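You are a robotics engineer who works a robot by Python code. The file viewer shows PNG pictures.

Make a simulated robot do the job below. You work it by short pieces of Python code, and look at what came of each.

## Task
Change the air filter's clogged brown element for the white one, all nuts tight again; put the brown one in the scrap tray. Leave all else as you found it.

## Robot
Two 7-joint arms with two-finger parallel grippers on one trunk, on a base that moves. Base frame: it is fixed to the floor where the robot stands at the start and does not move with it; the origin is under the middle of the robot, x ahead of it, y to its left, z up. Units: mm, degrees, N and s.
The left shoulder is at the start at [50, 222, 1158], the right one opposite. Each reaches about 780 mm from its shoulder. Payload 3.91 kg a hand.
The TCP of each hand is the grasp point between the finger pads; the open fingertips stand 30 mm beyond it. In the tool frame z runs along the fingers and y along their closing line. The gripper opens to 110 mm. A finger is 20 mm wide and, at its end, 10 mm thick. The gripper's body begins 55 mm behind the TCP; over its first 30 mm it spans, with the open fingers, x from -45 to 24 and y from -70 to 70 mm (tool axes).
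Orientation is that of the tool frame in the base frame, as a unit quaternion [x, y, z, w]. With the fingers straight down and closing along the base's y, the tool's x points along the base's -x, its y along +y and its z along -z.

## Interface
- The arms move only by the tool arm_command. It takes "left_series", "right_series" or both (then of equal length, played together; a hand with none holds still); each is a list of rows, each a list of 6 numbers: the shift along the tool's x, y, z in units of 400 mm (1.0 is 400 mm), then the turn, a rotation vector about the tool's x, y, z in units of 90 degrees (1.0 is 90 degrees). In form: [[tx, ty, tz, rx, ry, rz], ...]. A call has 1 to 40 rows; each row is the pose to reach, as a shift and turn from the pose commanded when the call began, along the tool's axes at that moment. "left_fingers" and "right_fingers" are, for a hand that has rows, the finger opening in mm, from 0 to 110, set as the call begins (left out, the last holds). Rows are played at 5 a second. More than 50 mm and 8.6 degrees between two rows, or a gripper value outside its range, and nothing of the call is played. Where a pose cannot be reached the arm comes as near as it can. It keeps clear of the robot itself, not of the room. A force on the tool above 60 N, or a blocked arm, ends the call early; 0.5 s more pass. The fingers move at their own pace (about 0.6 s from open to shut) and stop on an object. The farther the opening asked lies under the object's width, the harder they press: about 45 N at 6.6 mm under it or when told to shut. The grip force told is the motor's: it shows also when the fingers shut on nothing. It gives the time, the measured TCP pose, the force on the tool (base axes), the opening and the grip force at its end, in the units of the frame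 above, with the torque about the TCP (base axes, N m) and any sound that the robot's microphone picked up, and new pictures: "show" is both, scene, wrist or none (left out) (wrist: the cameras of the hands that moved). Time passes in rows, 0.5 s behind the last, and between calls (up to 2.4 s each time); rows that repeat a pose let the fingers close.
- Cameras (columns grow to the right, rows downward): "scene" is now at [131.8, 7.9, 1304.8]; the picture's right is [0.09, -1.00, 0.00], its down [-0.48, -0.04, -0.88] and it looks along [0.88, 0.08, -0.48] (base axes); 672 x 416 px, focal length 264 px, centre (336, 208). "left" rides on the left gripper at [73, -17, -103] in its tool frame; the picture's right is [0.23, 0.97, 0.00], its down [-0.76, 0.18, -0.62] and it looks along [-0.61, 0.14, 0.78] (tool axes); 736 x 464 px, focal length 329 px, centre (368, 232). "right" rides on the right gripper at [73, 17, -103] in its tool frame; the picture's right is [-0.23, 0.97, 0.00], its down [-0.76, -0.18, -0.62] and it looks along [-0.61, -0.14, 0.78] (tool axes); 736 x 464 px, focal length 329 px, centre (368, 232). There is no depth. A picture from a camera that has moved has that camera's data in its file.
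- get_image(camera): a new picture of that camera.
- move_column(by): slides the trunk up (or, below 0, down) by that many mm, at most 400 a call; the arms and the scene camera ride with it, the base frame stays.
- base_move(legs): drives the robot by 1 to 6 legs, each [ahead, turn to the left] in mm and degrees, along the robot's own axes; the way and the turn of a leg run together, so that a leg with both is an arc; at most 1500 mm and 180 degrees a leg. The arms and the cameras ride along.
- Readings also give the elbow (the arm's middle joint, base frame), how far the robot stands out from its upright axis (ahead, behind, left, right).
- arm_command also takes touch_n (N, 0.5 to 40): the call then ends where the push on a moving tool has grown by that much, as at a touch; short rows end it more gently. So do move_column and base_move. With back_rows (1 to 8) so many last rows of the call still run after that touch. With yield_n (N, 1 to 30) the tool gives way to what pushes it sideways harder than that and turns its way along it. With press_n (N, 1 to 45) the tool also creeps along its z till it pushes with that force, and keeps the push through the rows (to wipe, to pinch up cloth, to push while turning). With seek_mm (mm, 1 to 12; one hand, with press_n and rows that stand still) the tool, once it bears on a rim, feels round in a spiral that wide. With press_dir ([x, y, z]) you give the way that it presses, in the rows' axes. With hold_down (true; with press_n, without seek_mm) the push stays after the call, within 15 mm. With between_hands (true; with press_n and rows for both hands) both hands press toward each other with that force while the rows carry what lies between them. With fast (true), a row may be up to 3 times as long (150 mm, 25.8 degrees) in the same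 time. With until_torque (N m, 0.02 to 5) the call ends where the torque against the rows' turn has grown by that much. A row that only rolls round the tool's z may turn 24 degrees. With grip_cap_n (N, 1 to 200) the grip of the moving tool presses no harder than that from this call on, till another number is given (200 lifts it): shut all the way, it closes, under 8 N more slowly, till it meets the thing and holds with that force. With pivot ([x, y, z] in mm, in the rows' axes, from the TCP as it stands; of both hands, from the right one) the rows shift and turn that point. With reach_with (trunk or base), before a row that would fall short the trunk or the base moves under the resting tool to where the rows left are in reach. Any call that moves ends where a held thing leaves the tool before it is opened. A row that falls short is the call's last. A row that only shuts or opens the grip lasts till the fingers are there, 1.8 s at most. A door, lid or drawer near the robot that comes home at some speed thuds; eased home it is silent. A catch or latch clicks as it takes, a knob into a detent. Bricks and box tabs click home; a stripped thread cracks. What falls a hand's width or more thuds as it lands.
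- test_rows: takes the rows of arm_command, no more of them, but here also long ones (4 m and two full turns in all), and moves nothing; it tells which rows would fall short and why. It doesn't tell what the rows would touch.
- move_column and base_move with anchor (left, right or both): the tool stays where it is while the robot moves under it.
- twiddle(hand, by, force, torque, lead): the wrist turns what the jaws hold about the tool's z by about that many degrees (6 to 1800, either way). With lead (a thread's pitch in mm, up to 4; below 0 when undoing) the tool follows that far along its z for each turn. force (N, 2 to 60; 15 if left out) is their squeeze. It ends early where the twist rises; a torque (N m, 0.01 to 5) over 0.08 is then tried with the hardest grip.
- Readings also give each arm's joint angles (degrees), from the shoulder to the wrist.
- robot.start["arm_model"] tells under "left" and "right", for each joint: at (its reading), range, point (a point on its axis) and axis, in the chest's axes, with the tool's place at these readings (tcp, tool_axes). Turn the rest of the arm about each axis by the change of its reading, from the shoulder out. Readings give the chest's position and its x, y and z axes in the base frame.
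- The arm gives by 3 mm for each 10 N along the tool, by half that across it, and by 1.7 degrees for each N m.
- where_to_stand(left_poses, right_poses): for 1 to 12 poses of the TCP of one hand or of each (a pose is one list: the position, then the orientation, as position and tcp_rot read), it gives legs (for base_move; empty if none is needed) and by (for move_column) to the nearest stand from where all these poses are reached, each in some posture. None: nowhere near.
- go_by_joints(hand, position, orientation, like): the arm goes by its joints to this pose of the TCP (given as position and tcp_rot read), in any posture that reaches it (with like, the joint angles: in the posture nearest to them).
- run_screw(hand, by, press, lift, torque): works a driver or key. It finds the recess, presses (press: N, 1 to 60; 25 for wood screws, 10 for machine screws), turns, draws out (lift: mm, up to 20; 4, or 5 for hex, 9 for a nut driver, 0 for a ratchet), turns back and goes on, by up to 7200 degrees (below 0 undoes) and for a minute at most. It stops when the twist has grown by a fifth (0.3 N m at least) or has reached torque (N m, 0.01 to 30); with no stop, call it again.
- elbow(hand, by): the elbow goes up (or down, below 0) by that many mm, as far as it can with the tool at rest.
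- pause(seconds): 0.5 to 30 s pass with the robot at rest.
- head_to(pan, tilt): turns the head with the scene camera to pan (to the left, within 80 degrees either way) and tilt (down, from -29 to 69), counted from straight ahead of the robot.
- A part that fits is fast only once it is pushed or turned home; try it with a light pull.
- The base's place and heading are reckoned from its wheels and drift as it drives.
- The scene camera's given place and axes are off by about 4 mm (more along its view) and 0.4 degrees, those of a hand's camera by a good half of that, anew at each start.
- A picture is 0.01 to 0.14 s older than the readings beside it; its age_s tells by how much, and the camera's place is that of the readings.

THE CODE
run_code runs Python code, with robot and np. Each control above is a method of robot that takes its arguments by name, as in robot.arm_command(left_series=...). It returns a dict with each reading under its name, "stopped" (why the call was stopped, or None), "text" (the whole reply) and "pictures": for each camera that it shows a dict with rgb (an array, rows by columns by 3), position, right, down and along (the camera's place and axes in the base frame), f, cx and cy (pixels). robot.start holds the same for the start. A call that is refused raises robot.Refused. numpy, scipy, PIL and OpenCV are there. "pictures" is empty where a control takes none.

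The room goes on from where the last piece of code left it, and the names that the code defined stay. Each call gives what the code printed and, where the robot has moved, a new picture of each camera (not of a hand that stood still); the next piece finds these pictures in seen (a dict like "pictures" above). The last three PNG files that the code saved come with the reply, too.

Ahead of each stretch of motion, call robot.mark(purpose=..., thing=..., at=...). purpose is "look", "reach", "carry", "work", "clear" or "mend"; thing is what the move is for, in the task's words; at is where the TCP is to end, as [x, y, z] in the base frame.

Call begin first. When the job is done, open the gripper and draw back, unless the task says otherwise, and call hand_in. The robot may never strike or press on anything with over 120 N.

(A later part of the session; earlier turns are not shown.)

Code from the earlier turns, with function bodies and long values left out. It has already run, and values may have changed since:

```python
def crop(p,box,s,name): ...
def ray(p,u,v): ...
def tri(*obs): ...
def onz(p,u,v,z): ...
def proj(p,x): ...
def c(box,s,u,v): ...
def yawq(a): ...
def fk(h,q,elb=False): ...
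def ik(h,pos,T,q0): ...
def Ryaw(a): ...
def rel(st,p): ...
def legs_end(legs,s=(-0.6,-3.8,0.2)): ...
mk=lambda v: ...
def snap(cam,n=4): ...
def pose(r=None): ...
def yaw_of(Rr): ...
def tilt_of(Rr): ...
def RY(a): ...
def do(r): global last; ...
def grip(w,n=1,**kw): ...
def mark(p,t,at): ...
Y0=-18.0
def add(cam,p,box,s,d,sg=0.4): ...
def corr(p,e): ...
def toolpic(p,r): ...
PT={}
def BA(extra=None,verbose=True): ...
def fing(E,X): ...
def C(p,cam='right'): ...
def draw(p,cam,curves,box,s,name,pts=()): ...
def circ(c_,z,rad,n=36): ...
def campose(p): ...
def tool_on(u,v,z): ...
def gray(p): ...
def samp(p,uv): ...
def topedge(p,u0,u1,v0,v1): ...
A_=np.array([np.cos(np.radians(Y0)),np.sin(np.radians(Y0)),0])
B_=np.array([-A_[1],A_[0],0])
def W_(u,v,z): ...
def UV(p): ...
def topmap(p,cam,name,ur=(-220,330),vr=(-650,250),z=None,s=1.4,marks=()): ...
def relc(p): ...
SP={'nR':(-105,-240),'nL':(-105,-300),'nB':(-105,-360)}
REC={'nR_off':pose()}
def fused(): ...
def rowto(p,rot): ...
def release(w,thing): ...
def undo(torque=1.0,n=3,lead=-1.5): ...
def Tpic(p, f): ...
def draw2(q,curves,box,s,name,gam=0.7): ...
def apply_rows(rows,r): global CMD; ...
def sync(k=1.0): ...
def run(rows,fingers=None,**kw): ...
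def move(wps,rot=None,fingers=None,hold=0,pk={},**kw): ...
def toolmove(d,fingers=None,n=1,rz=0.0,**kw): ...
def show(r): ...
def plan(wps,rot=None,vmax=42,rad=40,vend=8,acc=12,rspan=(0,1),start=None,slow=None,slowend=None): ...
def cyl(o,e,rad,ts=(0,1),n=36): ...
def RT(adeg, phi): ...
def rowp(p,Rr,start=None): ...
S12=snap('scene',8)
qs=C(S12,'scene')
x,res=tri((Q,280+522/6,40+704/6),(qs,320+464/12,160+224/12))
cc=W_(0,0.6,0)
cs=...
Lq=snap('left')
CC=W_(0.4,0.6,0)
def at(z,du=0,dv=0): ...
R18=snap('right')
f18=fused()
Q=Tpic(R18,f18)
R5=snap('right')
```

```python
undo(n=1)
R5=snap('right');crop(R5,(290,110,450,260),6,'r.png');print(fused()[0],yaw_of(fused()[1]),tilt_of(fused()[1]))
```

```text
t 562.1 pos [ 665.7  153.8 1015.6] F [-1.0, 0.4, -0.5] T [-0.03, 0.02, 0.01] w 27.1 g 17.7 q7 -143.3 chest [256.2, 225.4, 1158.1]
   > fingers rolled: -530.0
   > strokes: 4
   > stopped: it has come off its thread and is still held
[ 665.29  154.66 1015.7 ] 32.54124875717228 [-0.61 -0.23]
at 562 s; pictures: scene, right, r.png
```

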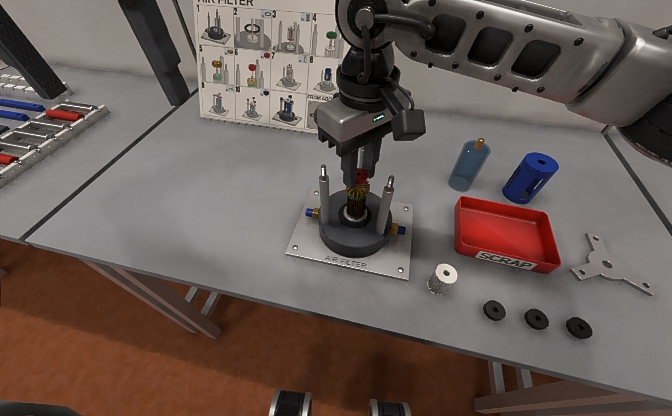

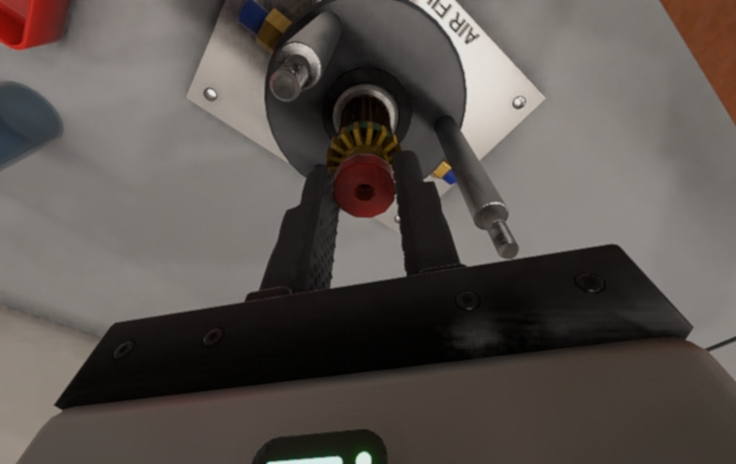

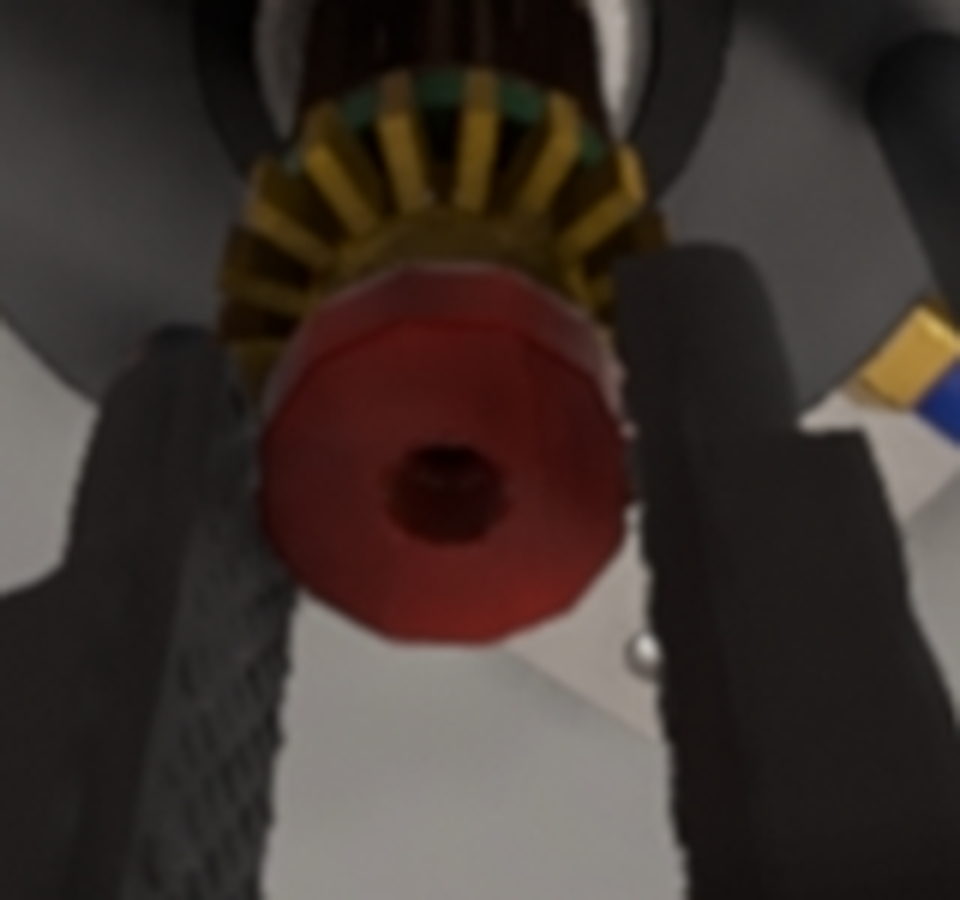

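```python
CMD=list(fused());REC['red_off']=fused();R_red_off=R5
SP.update(red=(-55,-370),yellow=(-55,-305),green=(-55,-240))
def put(name,thing,zc,w,zlift=1095):
    p0=CMD[0].copy();u,v=SP[name]
    mark('carry',thing,W_(u,v,zc))
    r=move([[p0[0],p0[1],zlift+5],W_(u*0.5,-150,zlift-5),W_(u,v,1000),W_(u,v,zc+7)],Y0,pk=dict(rad=[28,80,70],rspan=(0.15,0.85),slow=(25,8)))
    assert not r['stopped'], 'carry stopped'
    r=move([W_(u,v,zc-8)],Y0,touch_n=3,pk=dict(vmax=2,vend=2))
    assert r['stopped'] and 'force' in r['stopped']
    REC[name+'_put']=fused();PIC[name+'_put']=snap('right')
    release(w,thing);REC[name+'_rel']=fused();PIC[name+'_rel']=snap('right')
PIC={}
def back(thing,z,zt,fingers=None):
    p0=CMD[0].copy();mark('reach',thing,at(zt))
    return move([[p0[0],p0[1],1095],at(1095),at(z)],Y0,fingers=fingers,pk=dict(rad=[140,25]))
put('red','red nut',885,44)
back('yellow vane wheel',1025,996,fingers=50)
R17=snap('right');f17=fused();Q=Tpic(R17,f17)
cs=[circ(CC,987.2,3.3,20),circ(CC,972,19.6,40),circ(CC,965,19.6,40),circ(CC,957,17,40),circ(CC,974,11,30)]
draw2(Q,cs,(300,70,440,210),7,'r.png')
S12=snap('scene',8);draw(S12,'scene',cs,(335,165,380,225),16,'s.png')
Lq=snap('left');draw(Lq,'left',cs,(50,50,180,150),8,'l.png')
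```

```text
t 566.4 pos [ 501.5 -181.7  891.6] F [-0.2, 0.0, 0.0] T [0.03, 0.02, -0.01] w 26.8 g 43.2 q7 -133.5 chest [256.2, 225.4, 1158.8]
   fused [ 501.12 -181.64  891.65] uv [ -52.08 -369.73] yaw -17.55 [-0.12  0.16] | fused-cmd [ 2.86 -0.64 -0.35] 0.45
t 568.3 pos [ 501.5 -182.8  882.8] F [-0.6, -0.3, 0.2] T [0.0, 0.0, 0.0] w 26.8 g 43.0 q7 -133.5 chest [256.1, 225.5, 1158.8]
   > stopped in row 7 (right hand): the force on the tool changed by as much as was asked; the commanded pose now lies on the row's line, as far along as the tool got
   fused [ 500.98 -182.29  882.79] uv [ -52.01 -370.39] yaw -17.49 [-0.    0.08] | fused-cmd [ 2.73 -1.29 -0.  ] 0.51
t 568.9 pos [ 501.4 -182.9  882.7] F [0.6, 0.0, 0.5] T [0.01, -0.01, 0.02] w 43.9 g 0.1 q7 -133.5 chest [256.2, 225.4, 1158.8]
   > right_mean force: [-0.19, 0.05, -0.39]
t 573.0 pos [ 666.5  153.3 1024.3] F [0.4, -0.2, -0.3] T [-0.03, -0.02, 0.01] w 49.6 g 0.1 q7 -93.6 chest [257.2, 224.3, 1159.6]
   fused [ 666.19  153.41 1023.9 ] uv [ 1.38 -0.07] yaw -17.49 [-0.17  0.12] | fused-cmd [ 0.73 -0.94 -1.1 ] 0.51
at 573 s; pictures: scene, right, r.png, s.png, l.png
```

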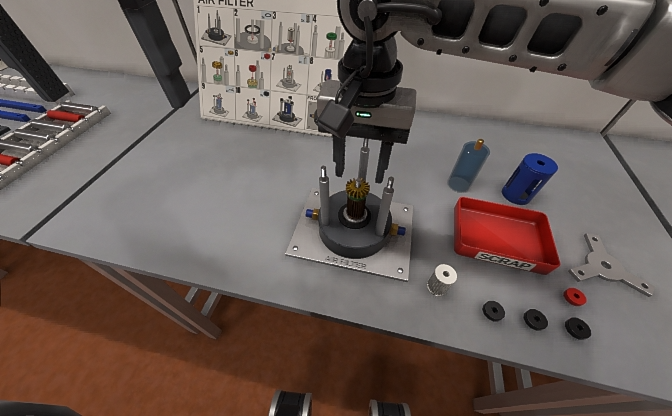

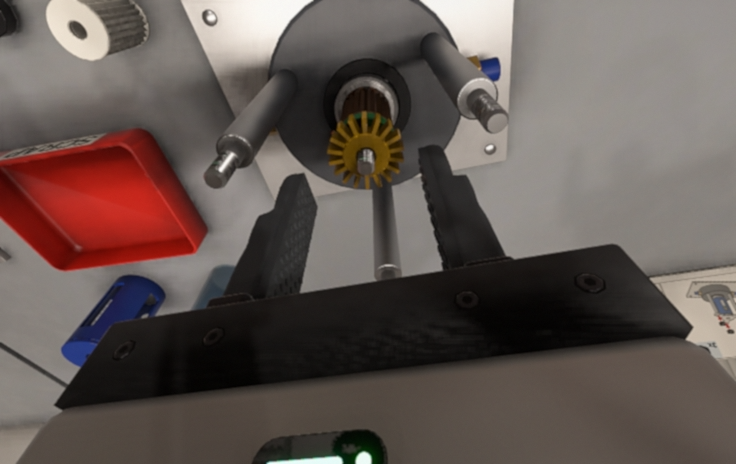

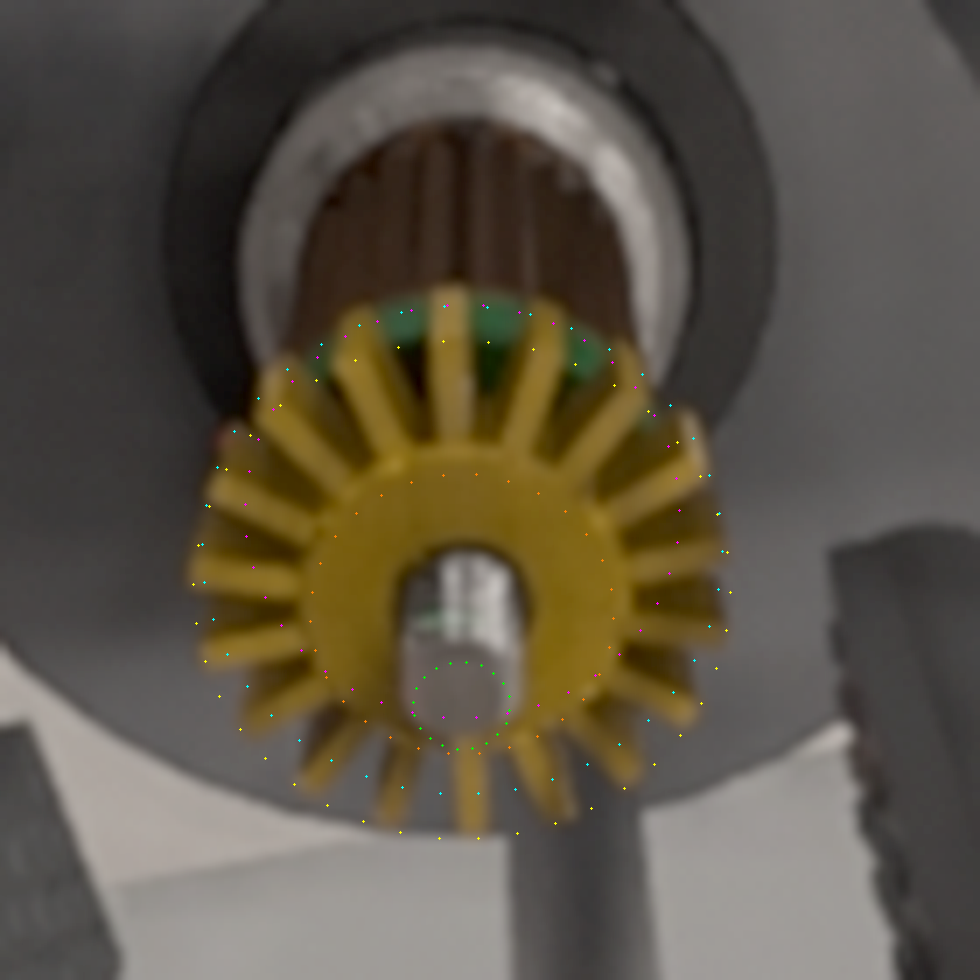

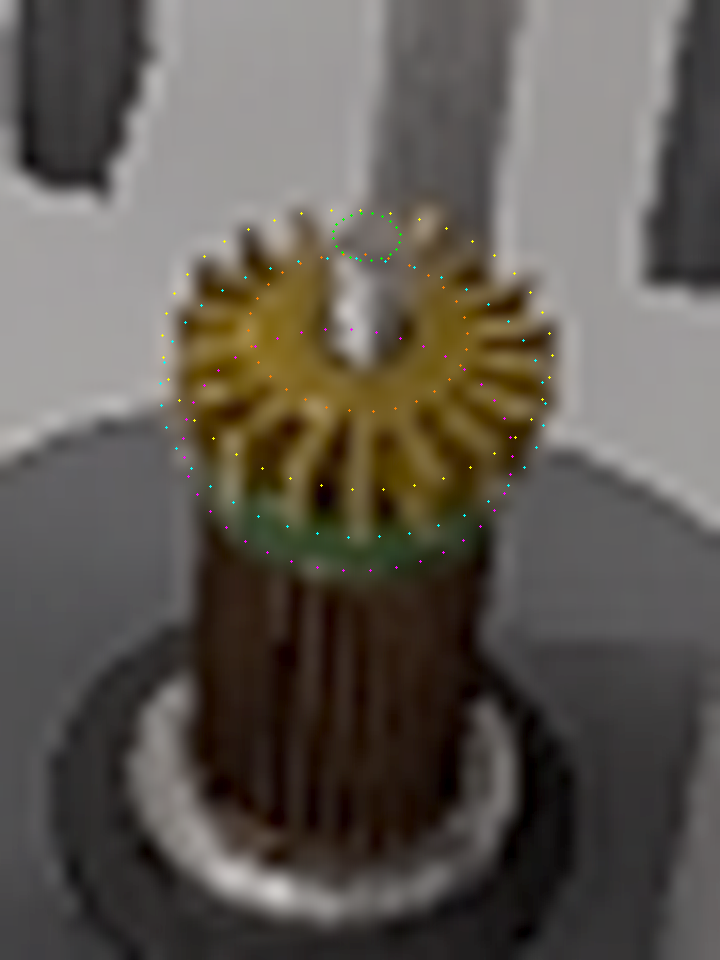

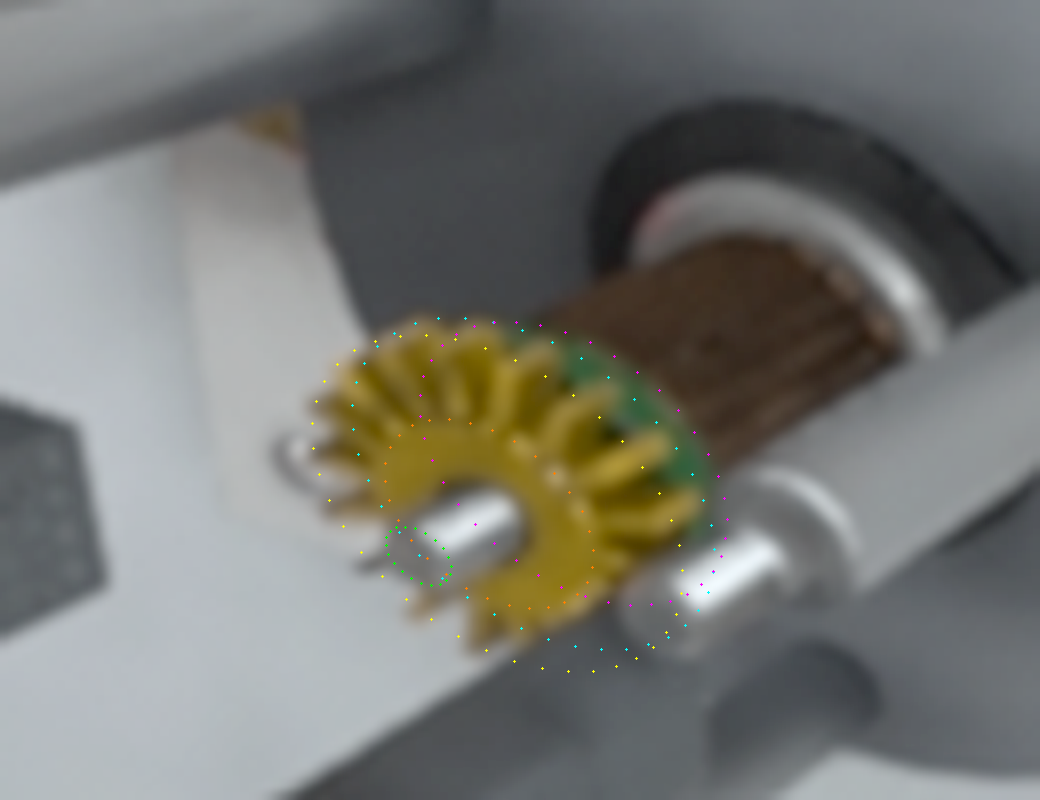

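```python
sync(0.9)
r=move([at(997)],Y0,pk=dict(vmax=7,vend=2,acc=2))
R18=snap('right');f18=fused();Q=Tpic(R18,f18)
draw2(Q,[circ(CC,987.2,3.3,20),circ(CC,972,19.6,40)],(290,110,450,260),6,'r.png')
```

```text
t 575.0 pos [664.2 156.5 998.1] F [0.1, 0.0, -0.3] T [-0.03, 0.05, -0.01] w 49.6 g 0.0 q7 -92.4 chest [257.3, 224.3, 1159.6]
   fused [664.38 155.98 998.48] uv [-1.14  1.82] yaw -18.00 [0.02 0.1 ] | fused-cmd [-1.09  1.64  1.48] -0.00
at 575 s; pictures: scene, right, r.png
```

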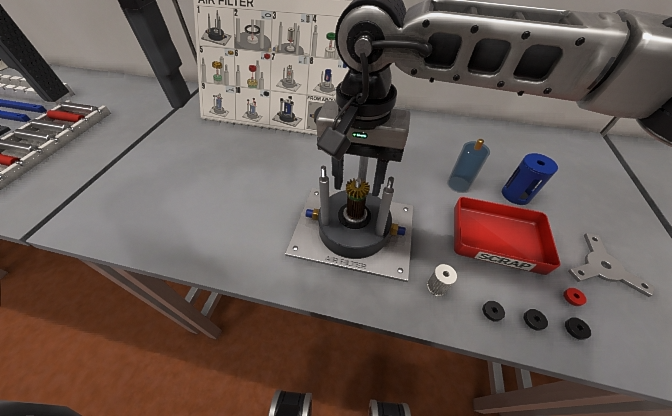

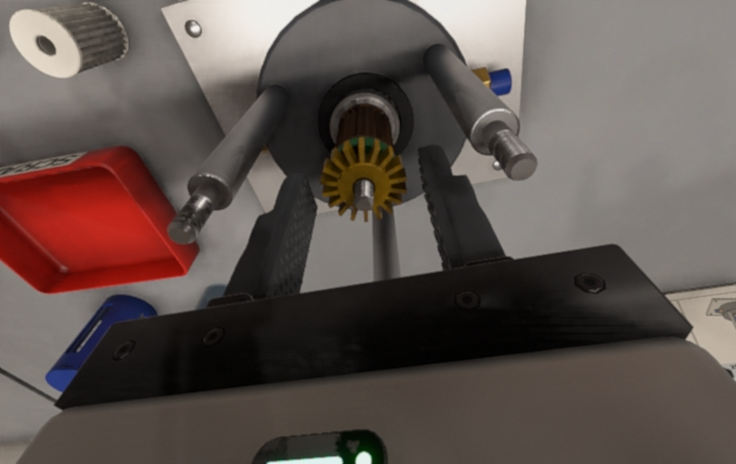

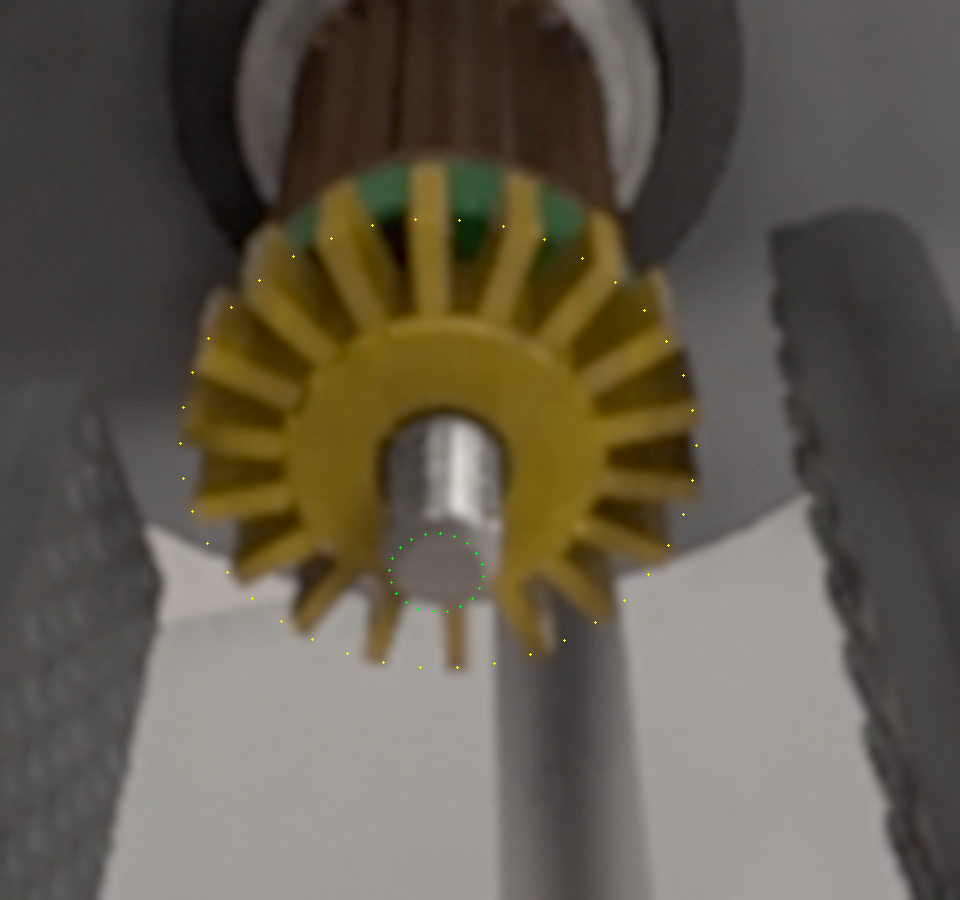

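```python
sync(0.7)
toolmove([-1.2,-0.8,2.0],fingers=43)
grip(25,grip_cap_n=35)
REC['yellow_on']=fused();PIC['yellow_on']=snap('right');print(fused()[0])
mark('carry','yellow vane wheel',W_(*SP['yellow'],883))
r=move([CMD[0]+[0,0,27]],None,touch_n=12,pk=dict(vmax=5,vend=3))
REC['yellow_hover']=fused();PIC['yellow_hover']=snap('right');crop(PIC['yellow_hover'],(290,90,450,240),6,'r.png')
S12=snap('scene',8);crop(S12,(330,150,390,225),14,'s.png')
```

```text
t 575.7 pos [664.6 154.7 996.6] F [0.0, 0.8, -0.2] T [0.04, 0.01, 0.01] w 42.6 g 0.1 q7 -92.3 chest [257.3, 224.4, 1159.6]
   fused [664.3  154.26 996.63] uv [-0.68  0.16] yaw -17.97 [0.51 0.08] | fused-cmd [-1.3  -0.1   0.59] 0.03
t 576.4 pos [664.6 154.6 996.5] F [-0.3, 0.6, -0.2] T [0.0, 0.01, -0.01] w 37.8 g 31.3 q7 -92.3 chest [257.3, 224.3, 1159.6]
   > right_mean force: [0.0, -0.13, -0.09]
[664.29 154.21 996.57]
t 578.0 pos [ 666.6  154.5 1023.5] F [0.9, 0.1, -0.4] T [-0.01, 0.01, 0.02] w 37.8 g 31.4 q7 -92.7 chest [257.2, 224.3, 1159.6]
   fused [ 665.78  154.27 1023.28] uv [0.73 0.62] yaw -18.01 [0.45 0.08] | fused-cmd [ 0.18 -0.1   0.25] -0.00
at 578 s; pictures: scene, right, r.png, s.png
```

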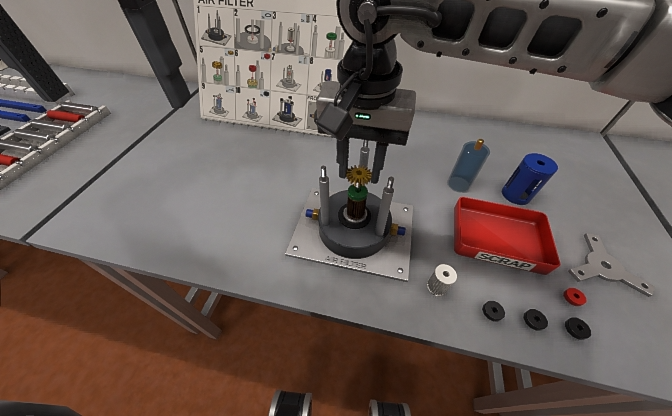

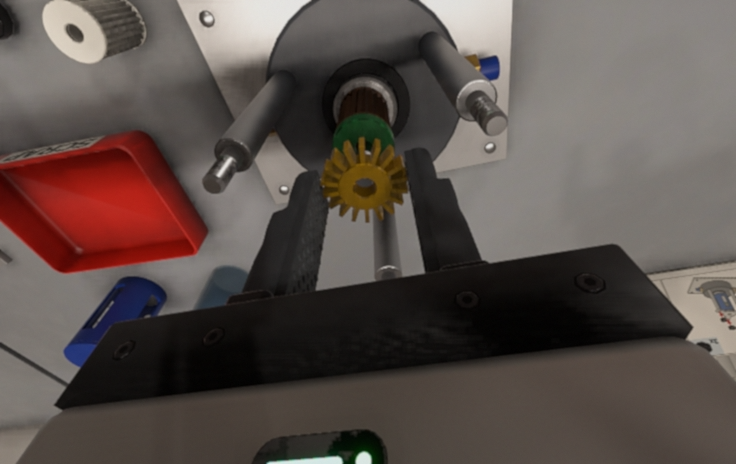

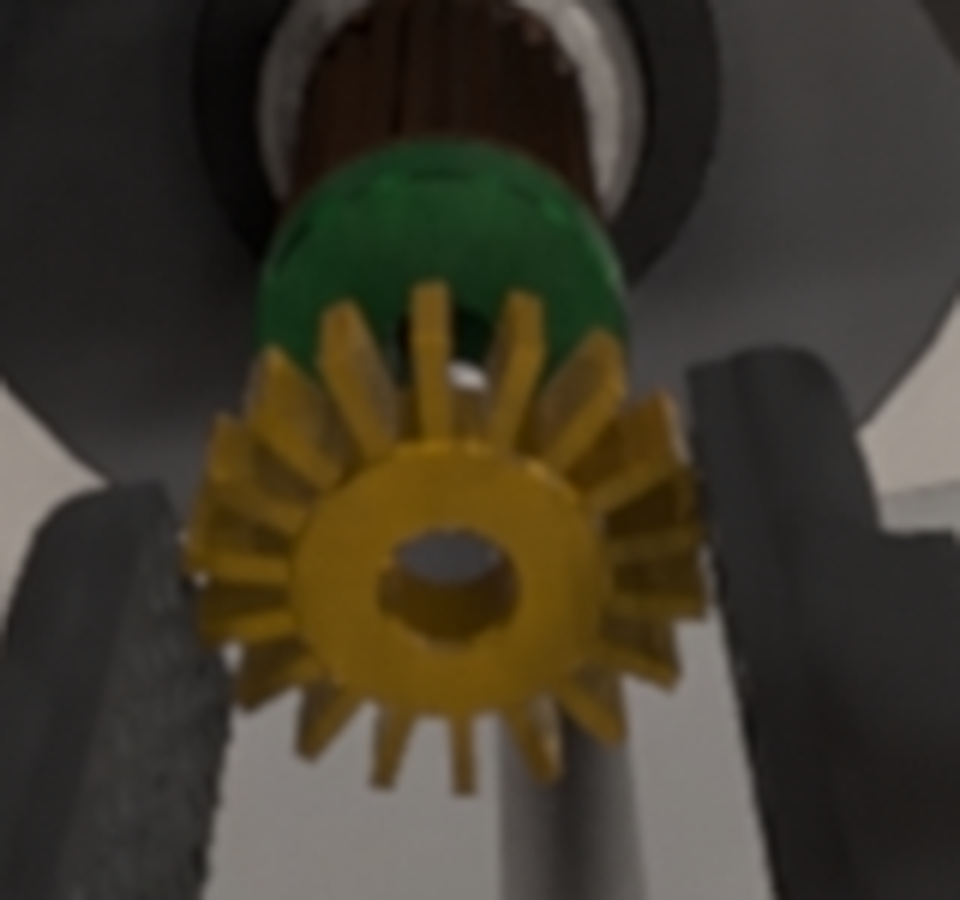

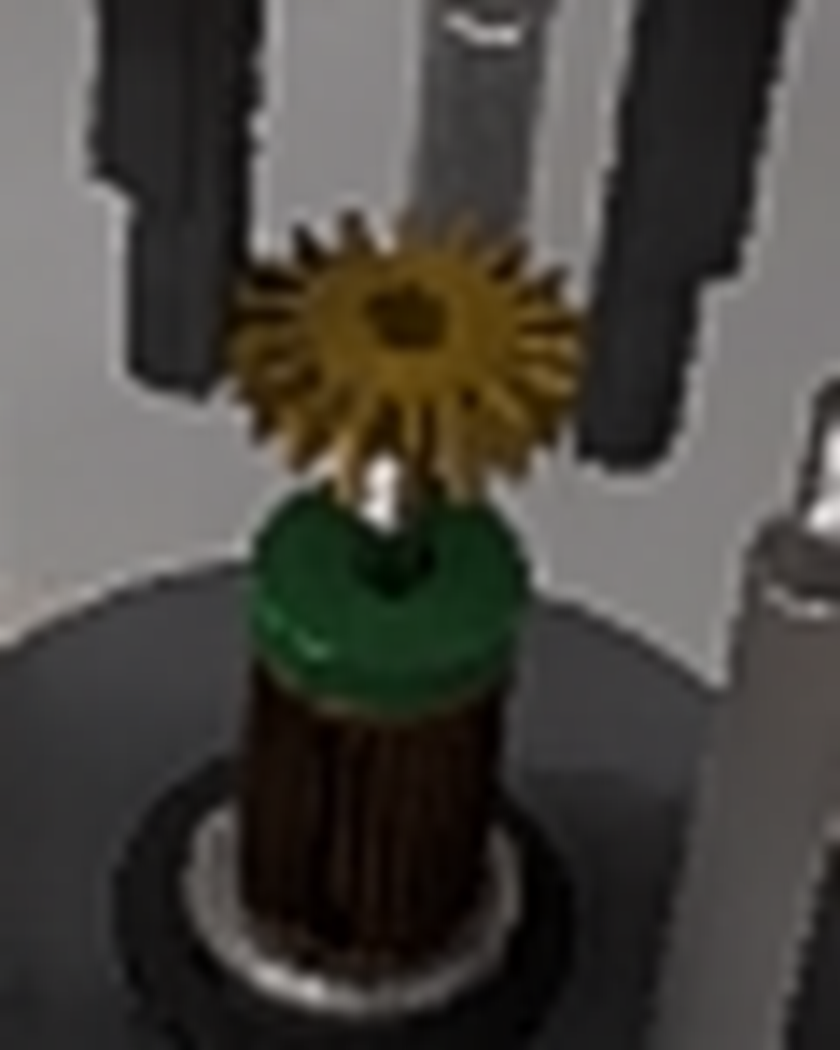

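```python
put('yellow','yellow vane wheel',883,50)
back('green disc',1015,988,fingers=46)
R17=snap('right');f17=fused();Q=Tpic(R17,f17)
cs=[circ(CC,987.2,3.3,20),circ(CC,964,16.5,40),circ(CC,957.5,16.5,40),circ(CC,907,16,40)]
draw2(Q,cs,(300,70,440,210),7,'r.png')
S12=snap('scene',8);draw(S12,'scene',cs,(335,165,380,225),16,'s.png')
Lq=snap('left');draw(Lq,'left',cs,(50,50,180,150),8,'l.png')
```

```text
t 582.1 pos [ 517.6 -120.7  889. ] F [0.3, 0.6, -0.4] T [-0.05, 0.0, -0.02] w 37.8 g 31.2 q7 -118.6 chest [257.6, 223.8, 1157.8]
   fused [ 516.67 -121.26  888.31] uv [ -55.94 -307.5 ] yaw -18.05 [ 0.18 -0.23] | fused-cmd [-1.67 -2.08 -1.69] -0.05
t 583.8 pos [ 521.1 -121.7  881.7] F [0.8, 0.8, -0.2] T [0.04, 0.0, -0.03] w 37.8 g 31.2 q7 -118.6 chest [257.6, 223.9, 1157.8]
   > stopped in row 6 (right hand): the force on the tool changed by as much as was asked; the commanded pose now lies on the row's line, as far along as the tool got
   fused [ 520.33 -121.7   881.97] uv [ -52.33 -306.79] yaw -18.02 [ 0.23 -0.3 ] | fused-cmd [ 1.98 -2.53  0.01] -0.02
t 584.4 pos [ 519.6 -119.5  882.2] F [0.3, -0.6, -0.6] T [0.02, 0.0, -0.02] w 49.7 g 0.1 q7 -118.5 chest [257.7, 223.8, 1157.8]
   > right_mean force: [0.0, 0.23, 0.54]
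t 588.2 pos [ 665.7  153.8 1013.7] F [0.1, -0.2, 0.3] T [0.0, 0.0, 0.02] w 45.8 g 0.0 q7 -92.6 chest [257.0, 226.0, 1155.2]
   fused [ 665.16  153.58 1013.86] uv [ 0.35 -0.23] yaw -18.05 [ 0.2  -0.26] | fused-cmd [-0.31 -0.77 -1.14] -0.05
at 588 s; pictures: scene, right, r.png, s.png, l.png
```

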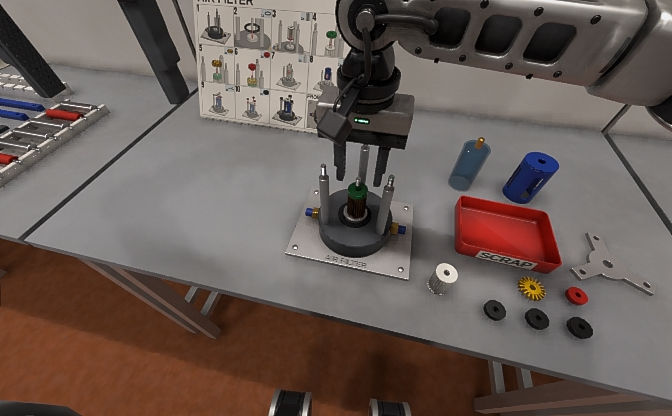

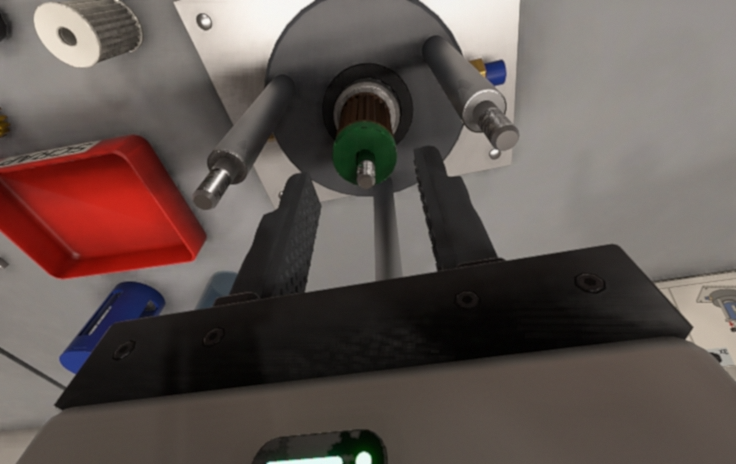

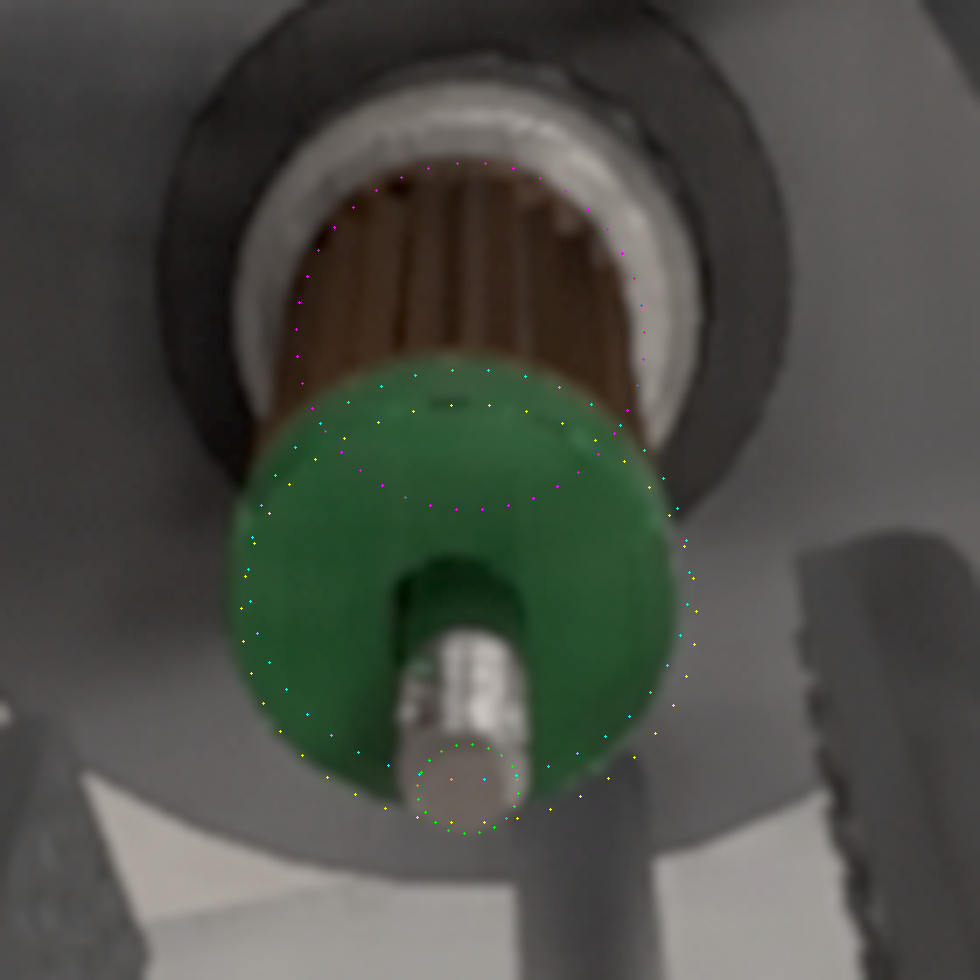

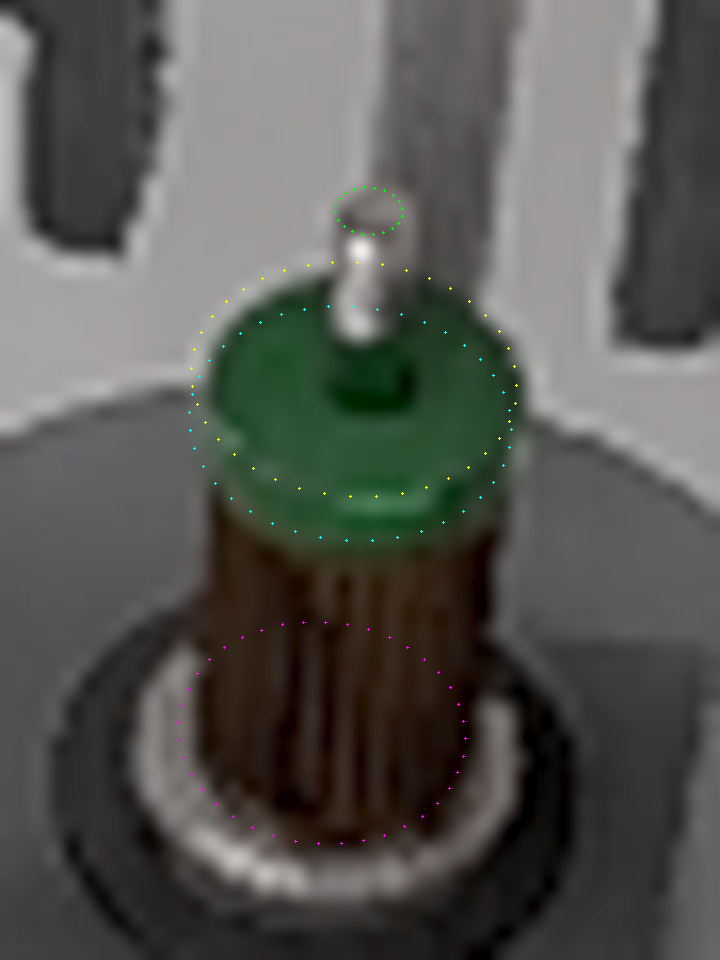

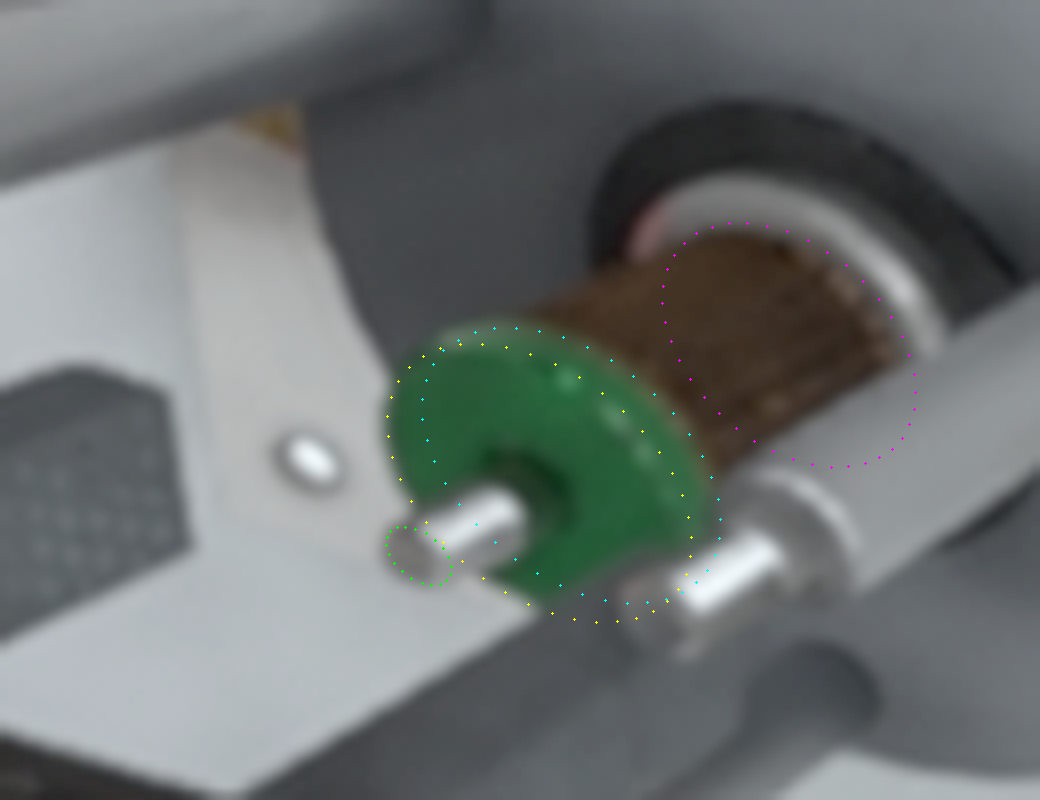

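```python
r=move([at(988.2,0,-0.3)],Y0,fingers=42,pk=dict(vmax=7,vend=2,acc=2))
R18=snap('right');f18=fused();Q=Tpic(R18,f18)
draw2(Q,[circ(CC,987.2,3.3,20),circ(CC,963.5,16.2,40)],(290,110,450,260),6,'r.png')
```

```text
t 589.9 pos [666.4 153.  988.1] F [-0.4, 0.4, 0.1] T [0.02, 0.02, 0.0] w 41.7 g 0.1 q7 -92.5 chest [257.1, 226.0, 1155.2]
   fused [665.79 152.45 987.88] uv [ 1.29 -1.1 ] yaw -18.05 [ 0.16 -0.28] | fused-cmd [ 0.41 -1.61 -0.32] -0.05
at 590 s; pictures: scene, right, r.png
```

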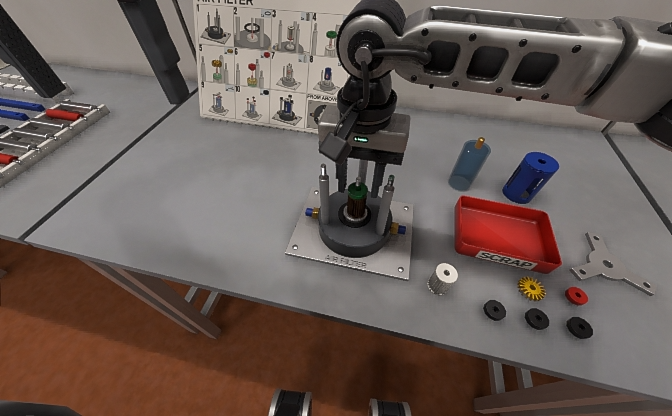

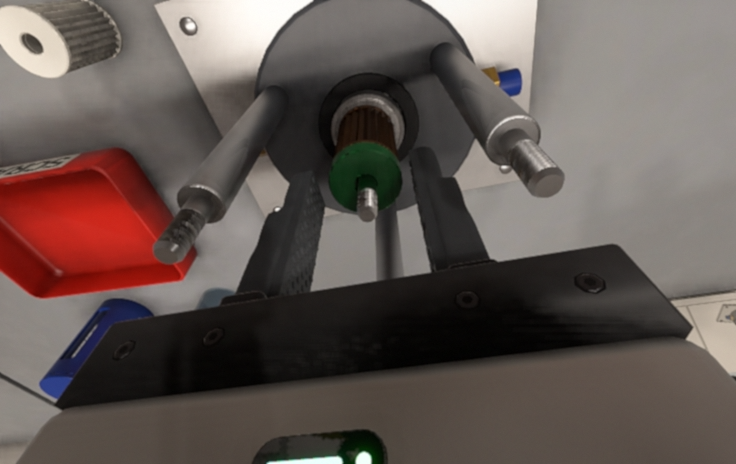

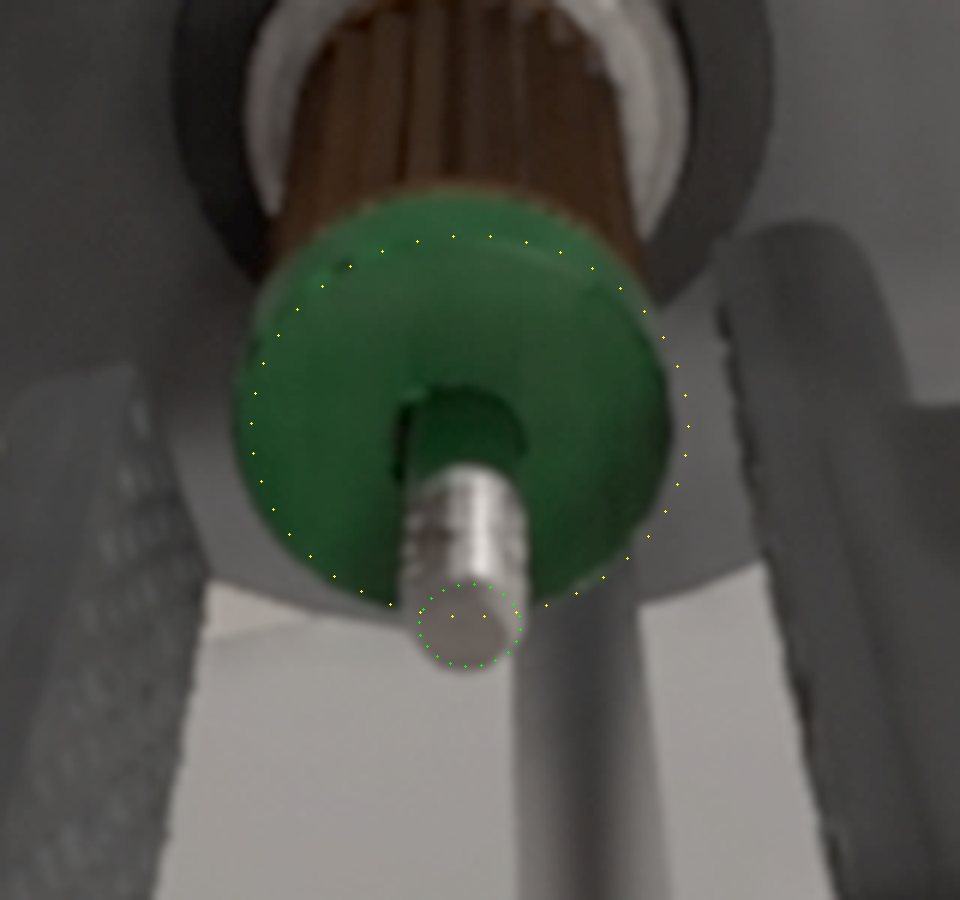

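```python
grip(20)
REC['green_on']=fused();PIC['green_on']=snap('right');print(fused()[0])
mark('carry','green disc',W_(*SP['green'],883))
r=move([CMD[0]+[0,0,35]],None,touch_n=12,pk=dict(vmax=5,vend=3))
REC['green_hover']=fused();PIC['green_hover']=snap('right');crop(PIC['green_hover'],(290,90,450,240),6,'r.png')
S12=snap('scene',8);crop(S12,(330,150,390,225),14,'s.png')
```

```text
t 590.8 pos [666.5 153.4 988.1] F [0.2, 0.5, 0.1] T [0.03, 0.01, -0.03] w 32.1 g 30.7 q7 -92.5 chest [257.1, 226.1, 1155.2]
   > right_mean force: [0.07, 0.57, 0.24]
[665.92 152.83 987.87]
t 592.9 pos [ 667.   152.6 1024.6] F [-0.4, -0.1, -0.4] T [0.03, -0.02, -0.01] w 32.0 g 31.0 q7 -92.9 chest [256.6, 225.7, 1159.8]
   fused [ 666.18  152.32 1023.9 ] uv [ 1.71 -1.11] yaw -18.02 [ 0.18 -0.29] | fused-cmd [ 0.81 -1.74  0.7 ] -0.02
at 593 s; pictures: scene, right, r.png, s.png
```

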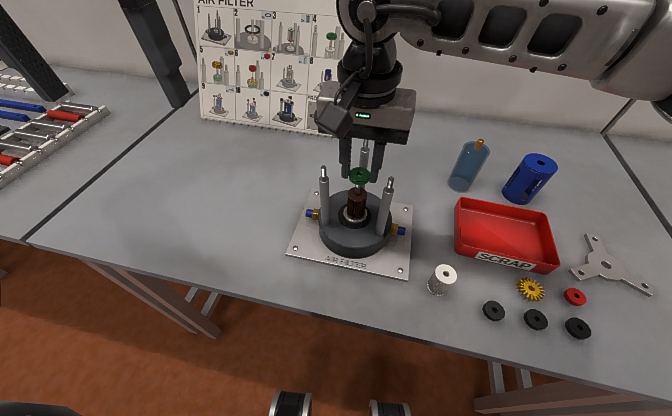

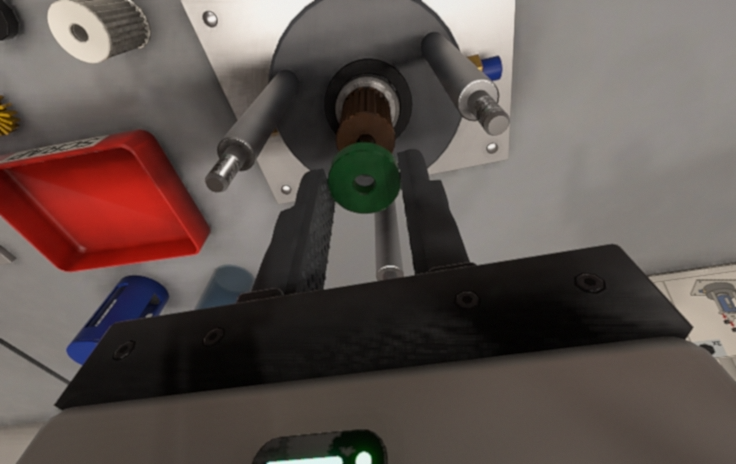

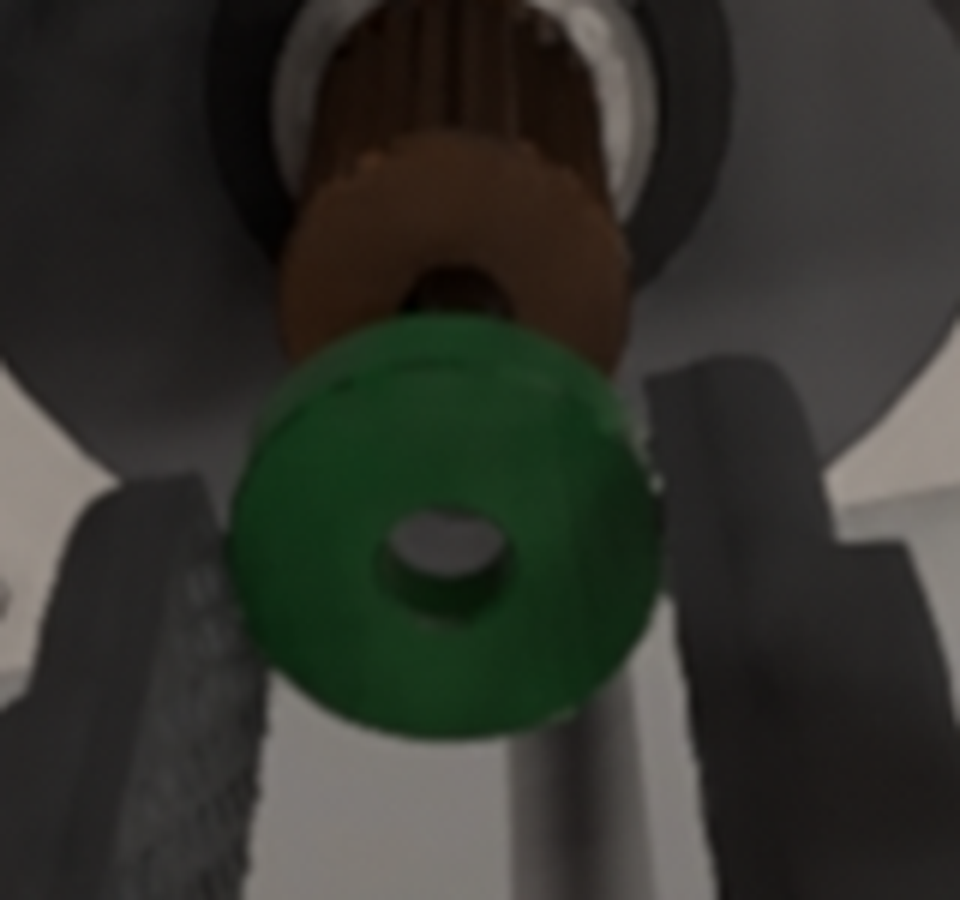

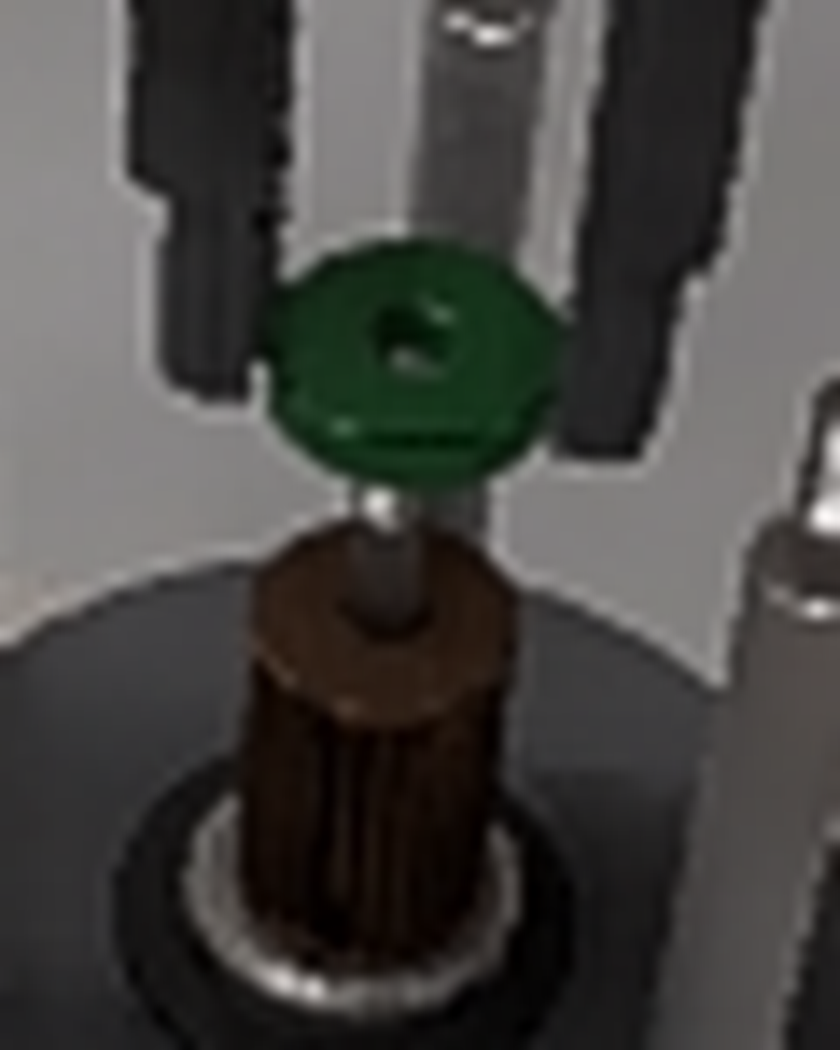

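```python
put('green','green disc',883,44)
p0=CMD[0].copy();mark('reach','brown element',at(979))
r=move([[p0[0],p0[1],1095],at(1095,1,1),at(980,1,1)],Y0,pk=dict(rad=[140,25],slowend=(25,7)))
R17=snap('right');f17=fused();Q=Tpic(R17,f17)
cs=[circ(CC,987.2,3.3,20),circ(CC,956,16,40),circ(CC,907,16,40)]
draw2(Q,cs,(290,100,450,250),6,'r.png')
S12=snap('scene',8);crop(S12,(300,120,420,240),8,'s.png')
```

```text
t 596.7 pos [540.7 -58.9 888.8] F [0.2, -0.2, -0.6] T [0.01, -0.01, -0.01] w 31.1 g 28.5 q7 -105.9 chest [257.2, 224.7, 1161.2]
   fused [540.55 -59.32 888.87] uv [ -52.38 -241.21] yaw -18.02 [ 0.21 -0.25] | fused-cmd [ 2.12 -1.96 -1.13] -0.02
t 598.5 pos [538.9 -58.4 882.9] F [-0.1, 0.0, -0.2] T [0.02, 0.01, 0.01] w 31.1 g 27.9 q7 -105.7 chest [257.1, 224.8, 1161.2]
   > stopped in row 7 (right hand): the force on the tool changed by as much as was asked; the commanded pose now lies on the row's line, as far along as the tool got
   fused [538.51 -59.28 882.93] uv [ -54.33 -241.8 ] yaw -17.99 [ 0.22 -0.26] | fused-cmd [ 0.08 -1.92  0.  ] 0.01
t 599.1 pos [538.9 -58.4 882.9] F [0.7, -0.5, 0.5] T [-0.03, -0.02, -0.03] w 44.1 g 0.0 q7 -105.7 chest [257.2, 224.7, 1161.2]
   > right_mean force: [-0.07, 0.34, 0.23]
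t 603.2 pos [667.8 153.8 978.7] F [0.7, -0.2, 0.9] T [-0.01, -0.01, 0.01] w 44.1 g 0.1 q7 -92.7 chest [256.3, 224.3, 1162.7]
   fused [667.22 153.89 978.7 ] uv [2.21 0.71] yaw -18.03 [ 0.15 -0.27] | fused-cmd [ 0.5 -1.1 -1.3] -0.03
at 603 s; pictures: scene, right, r.png, s.png
```

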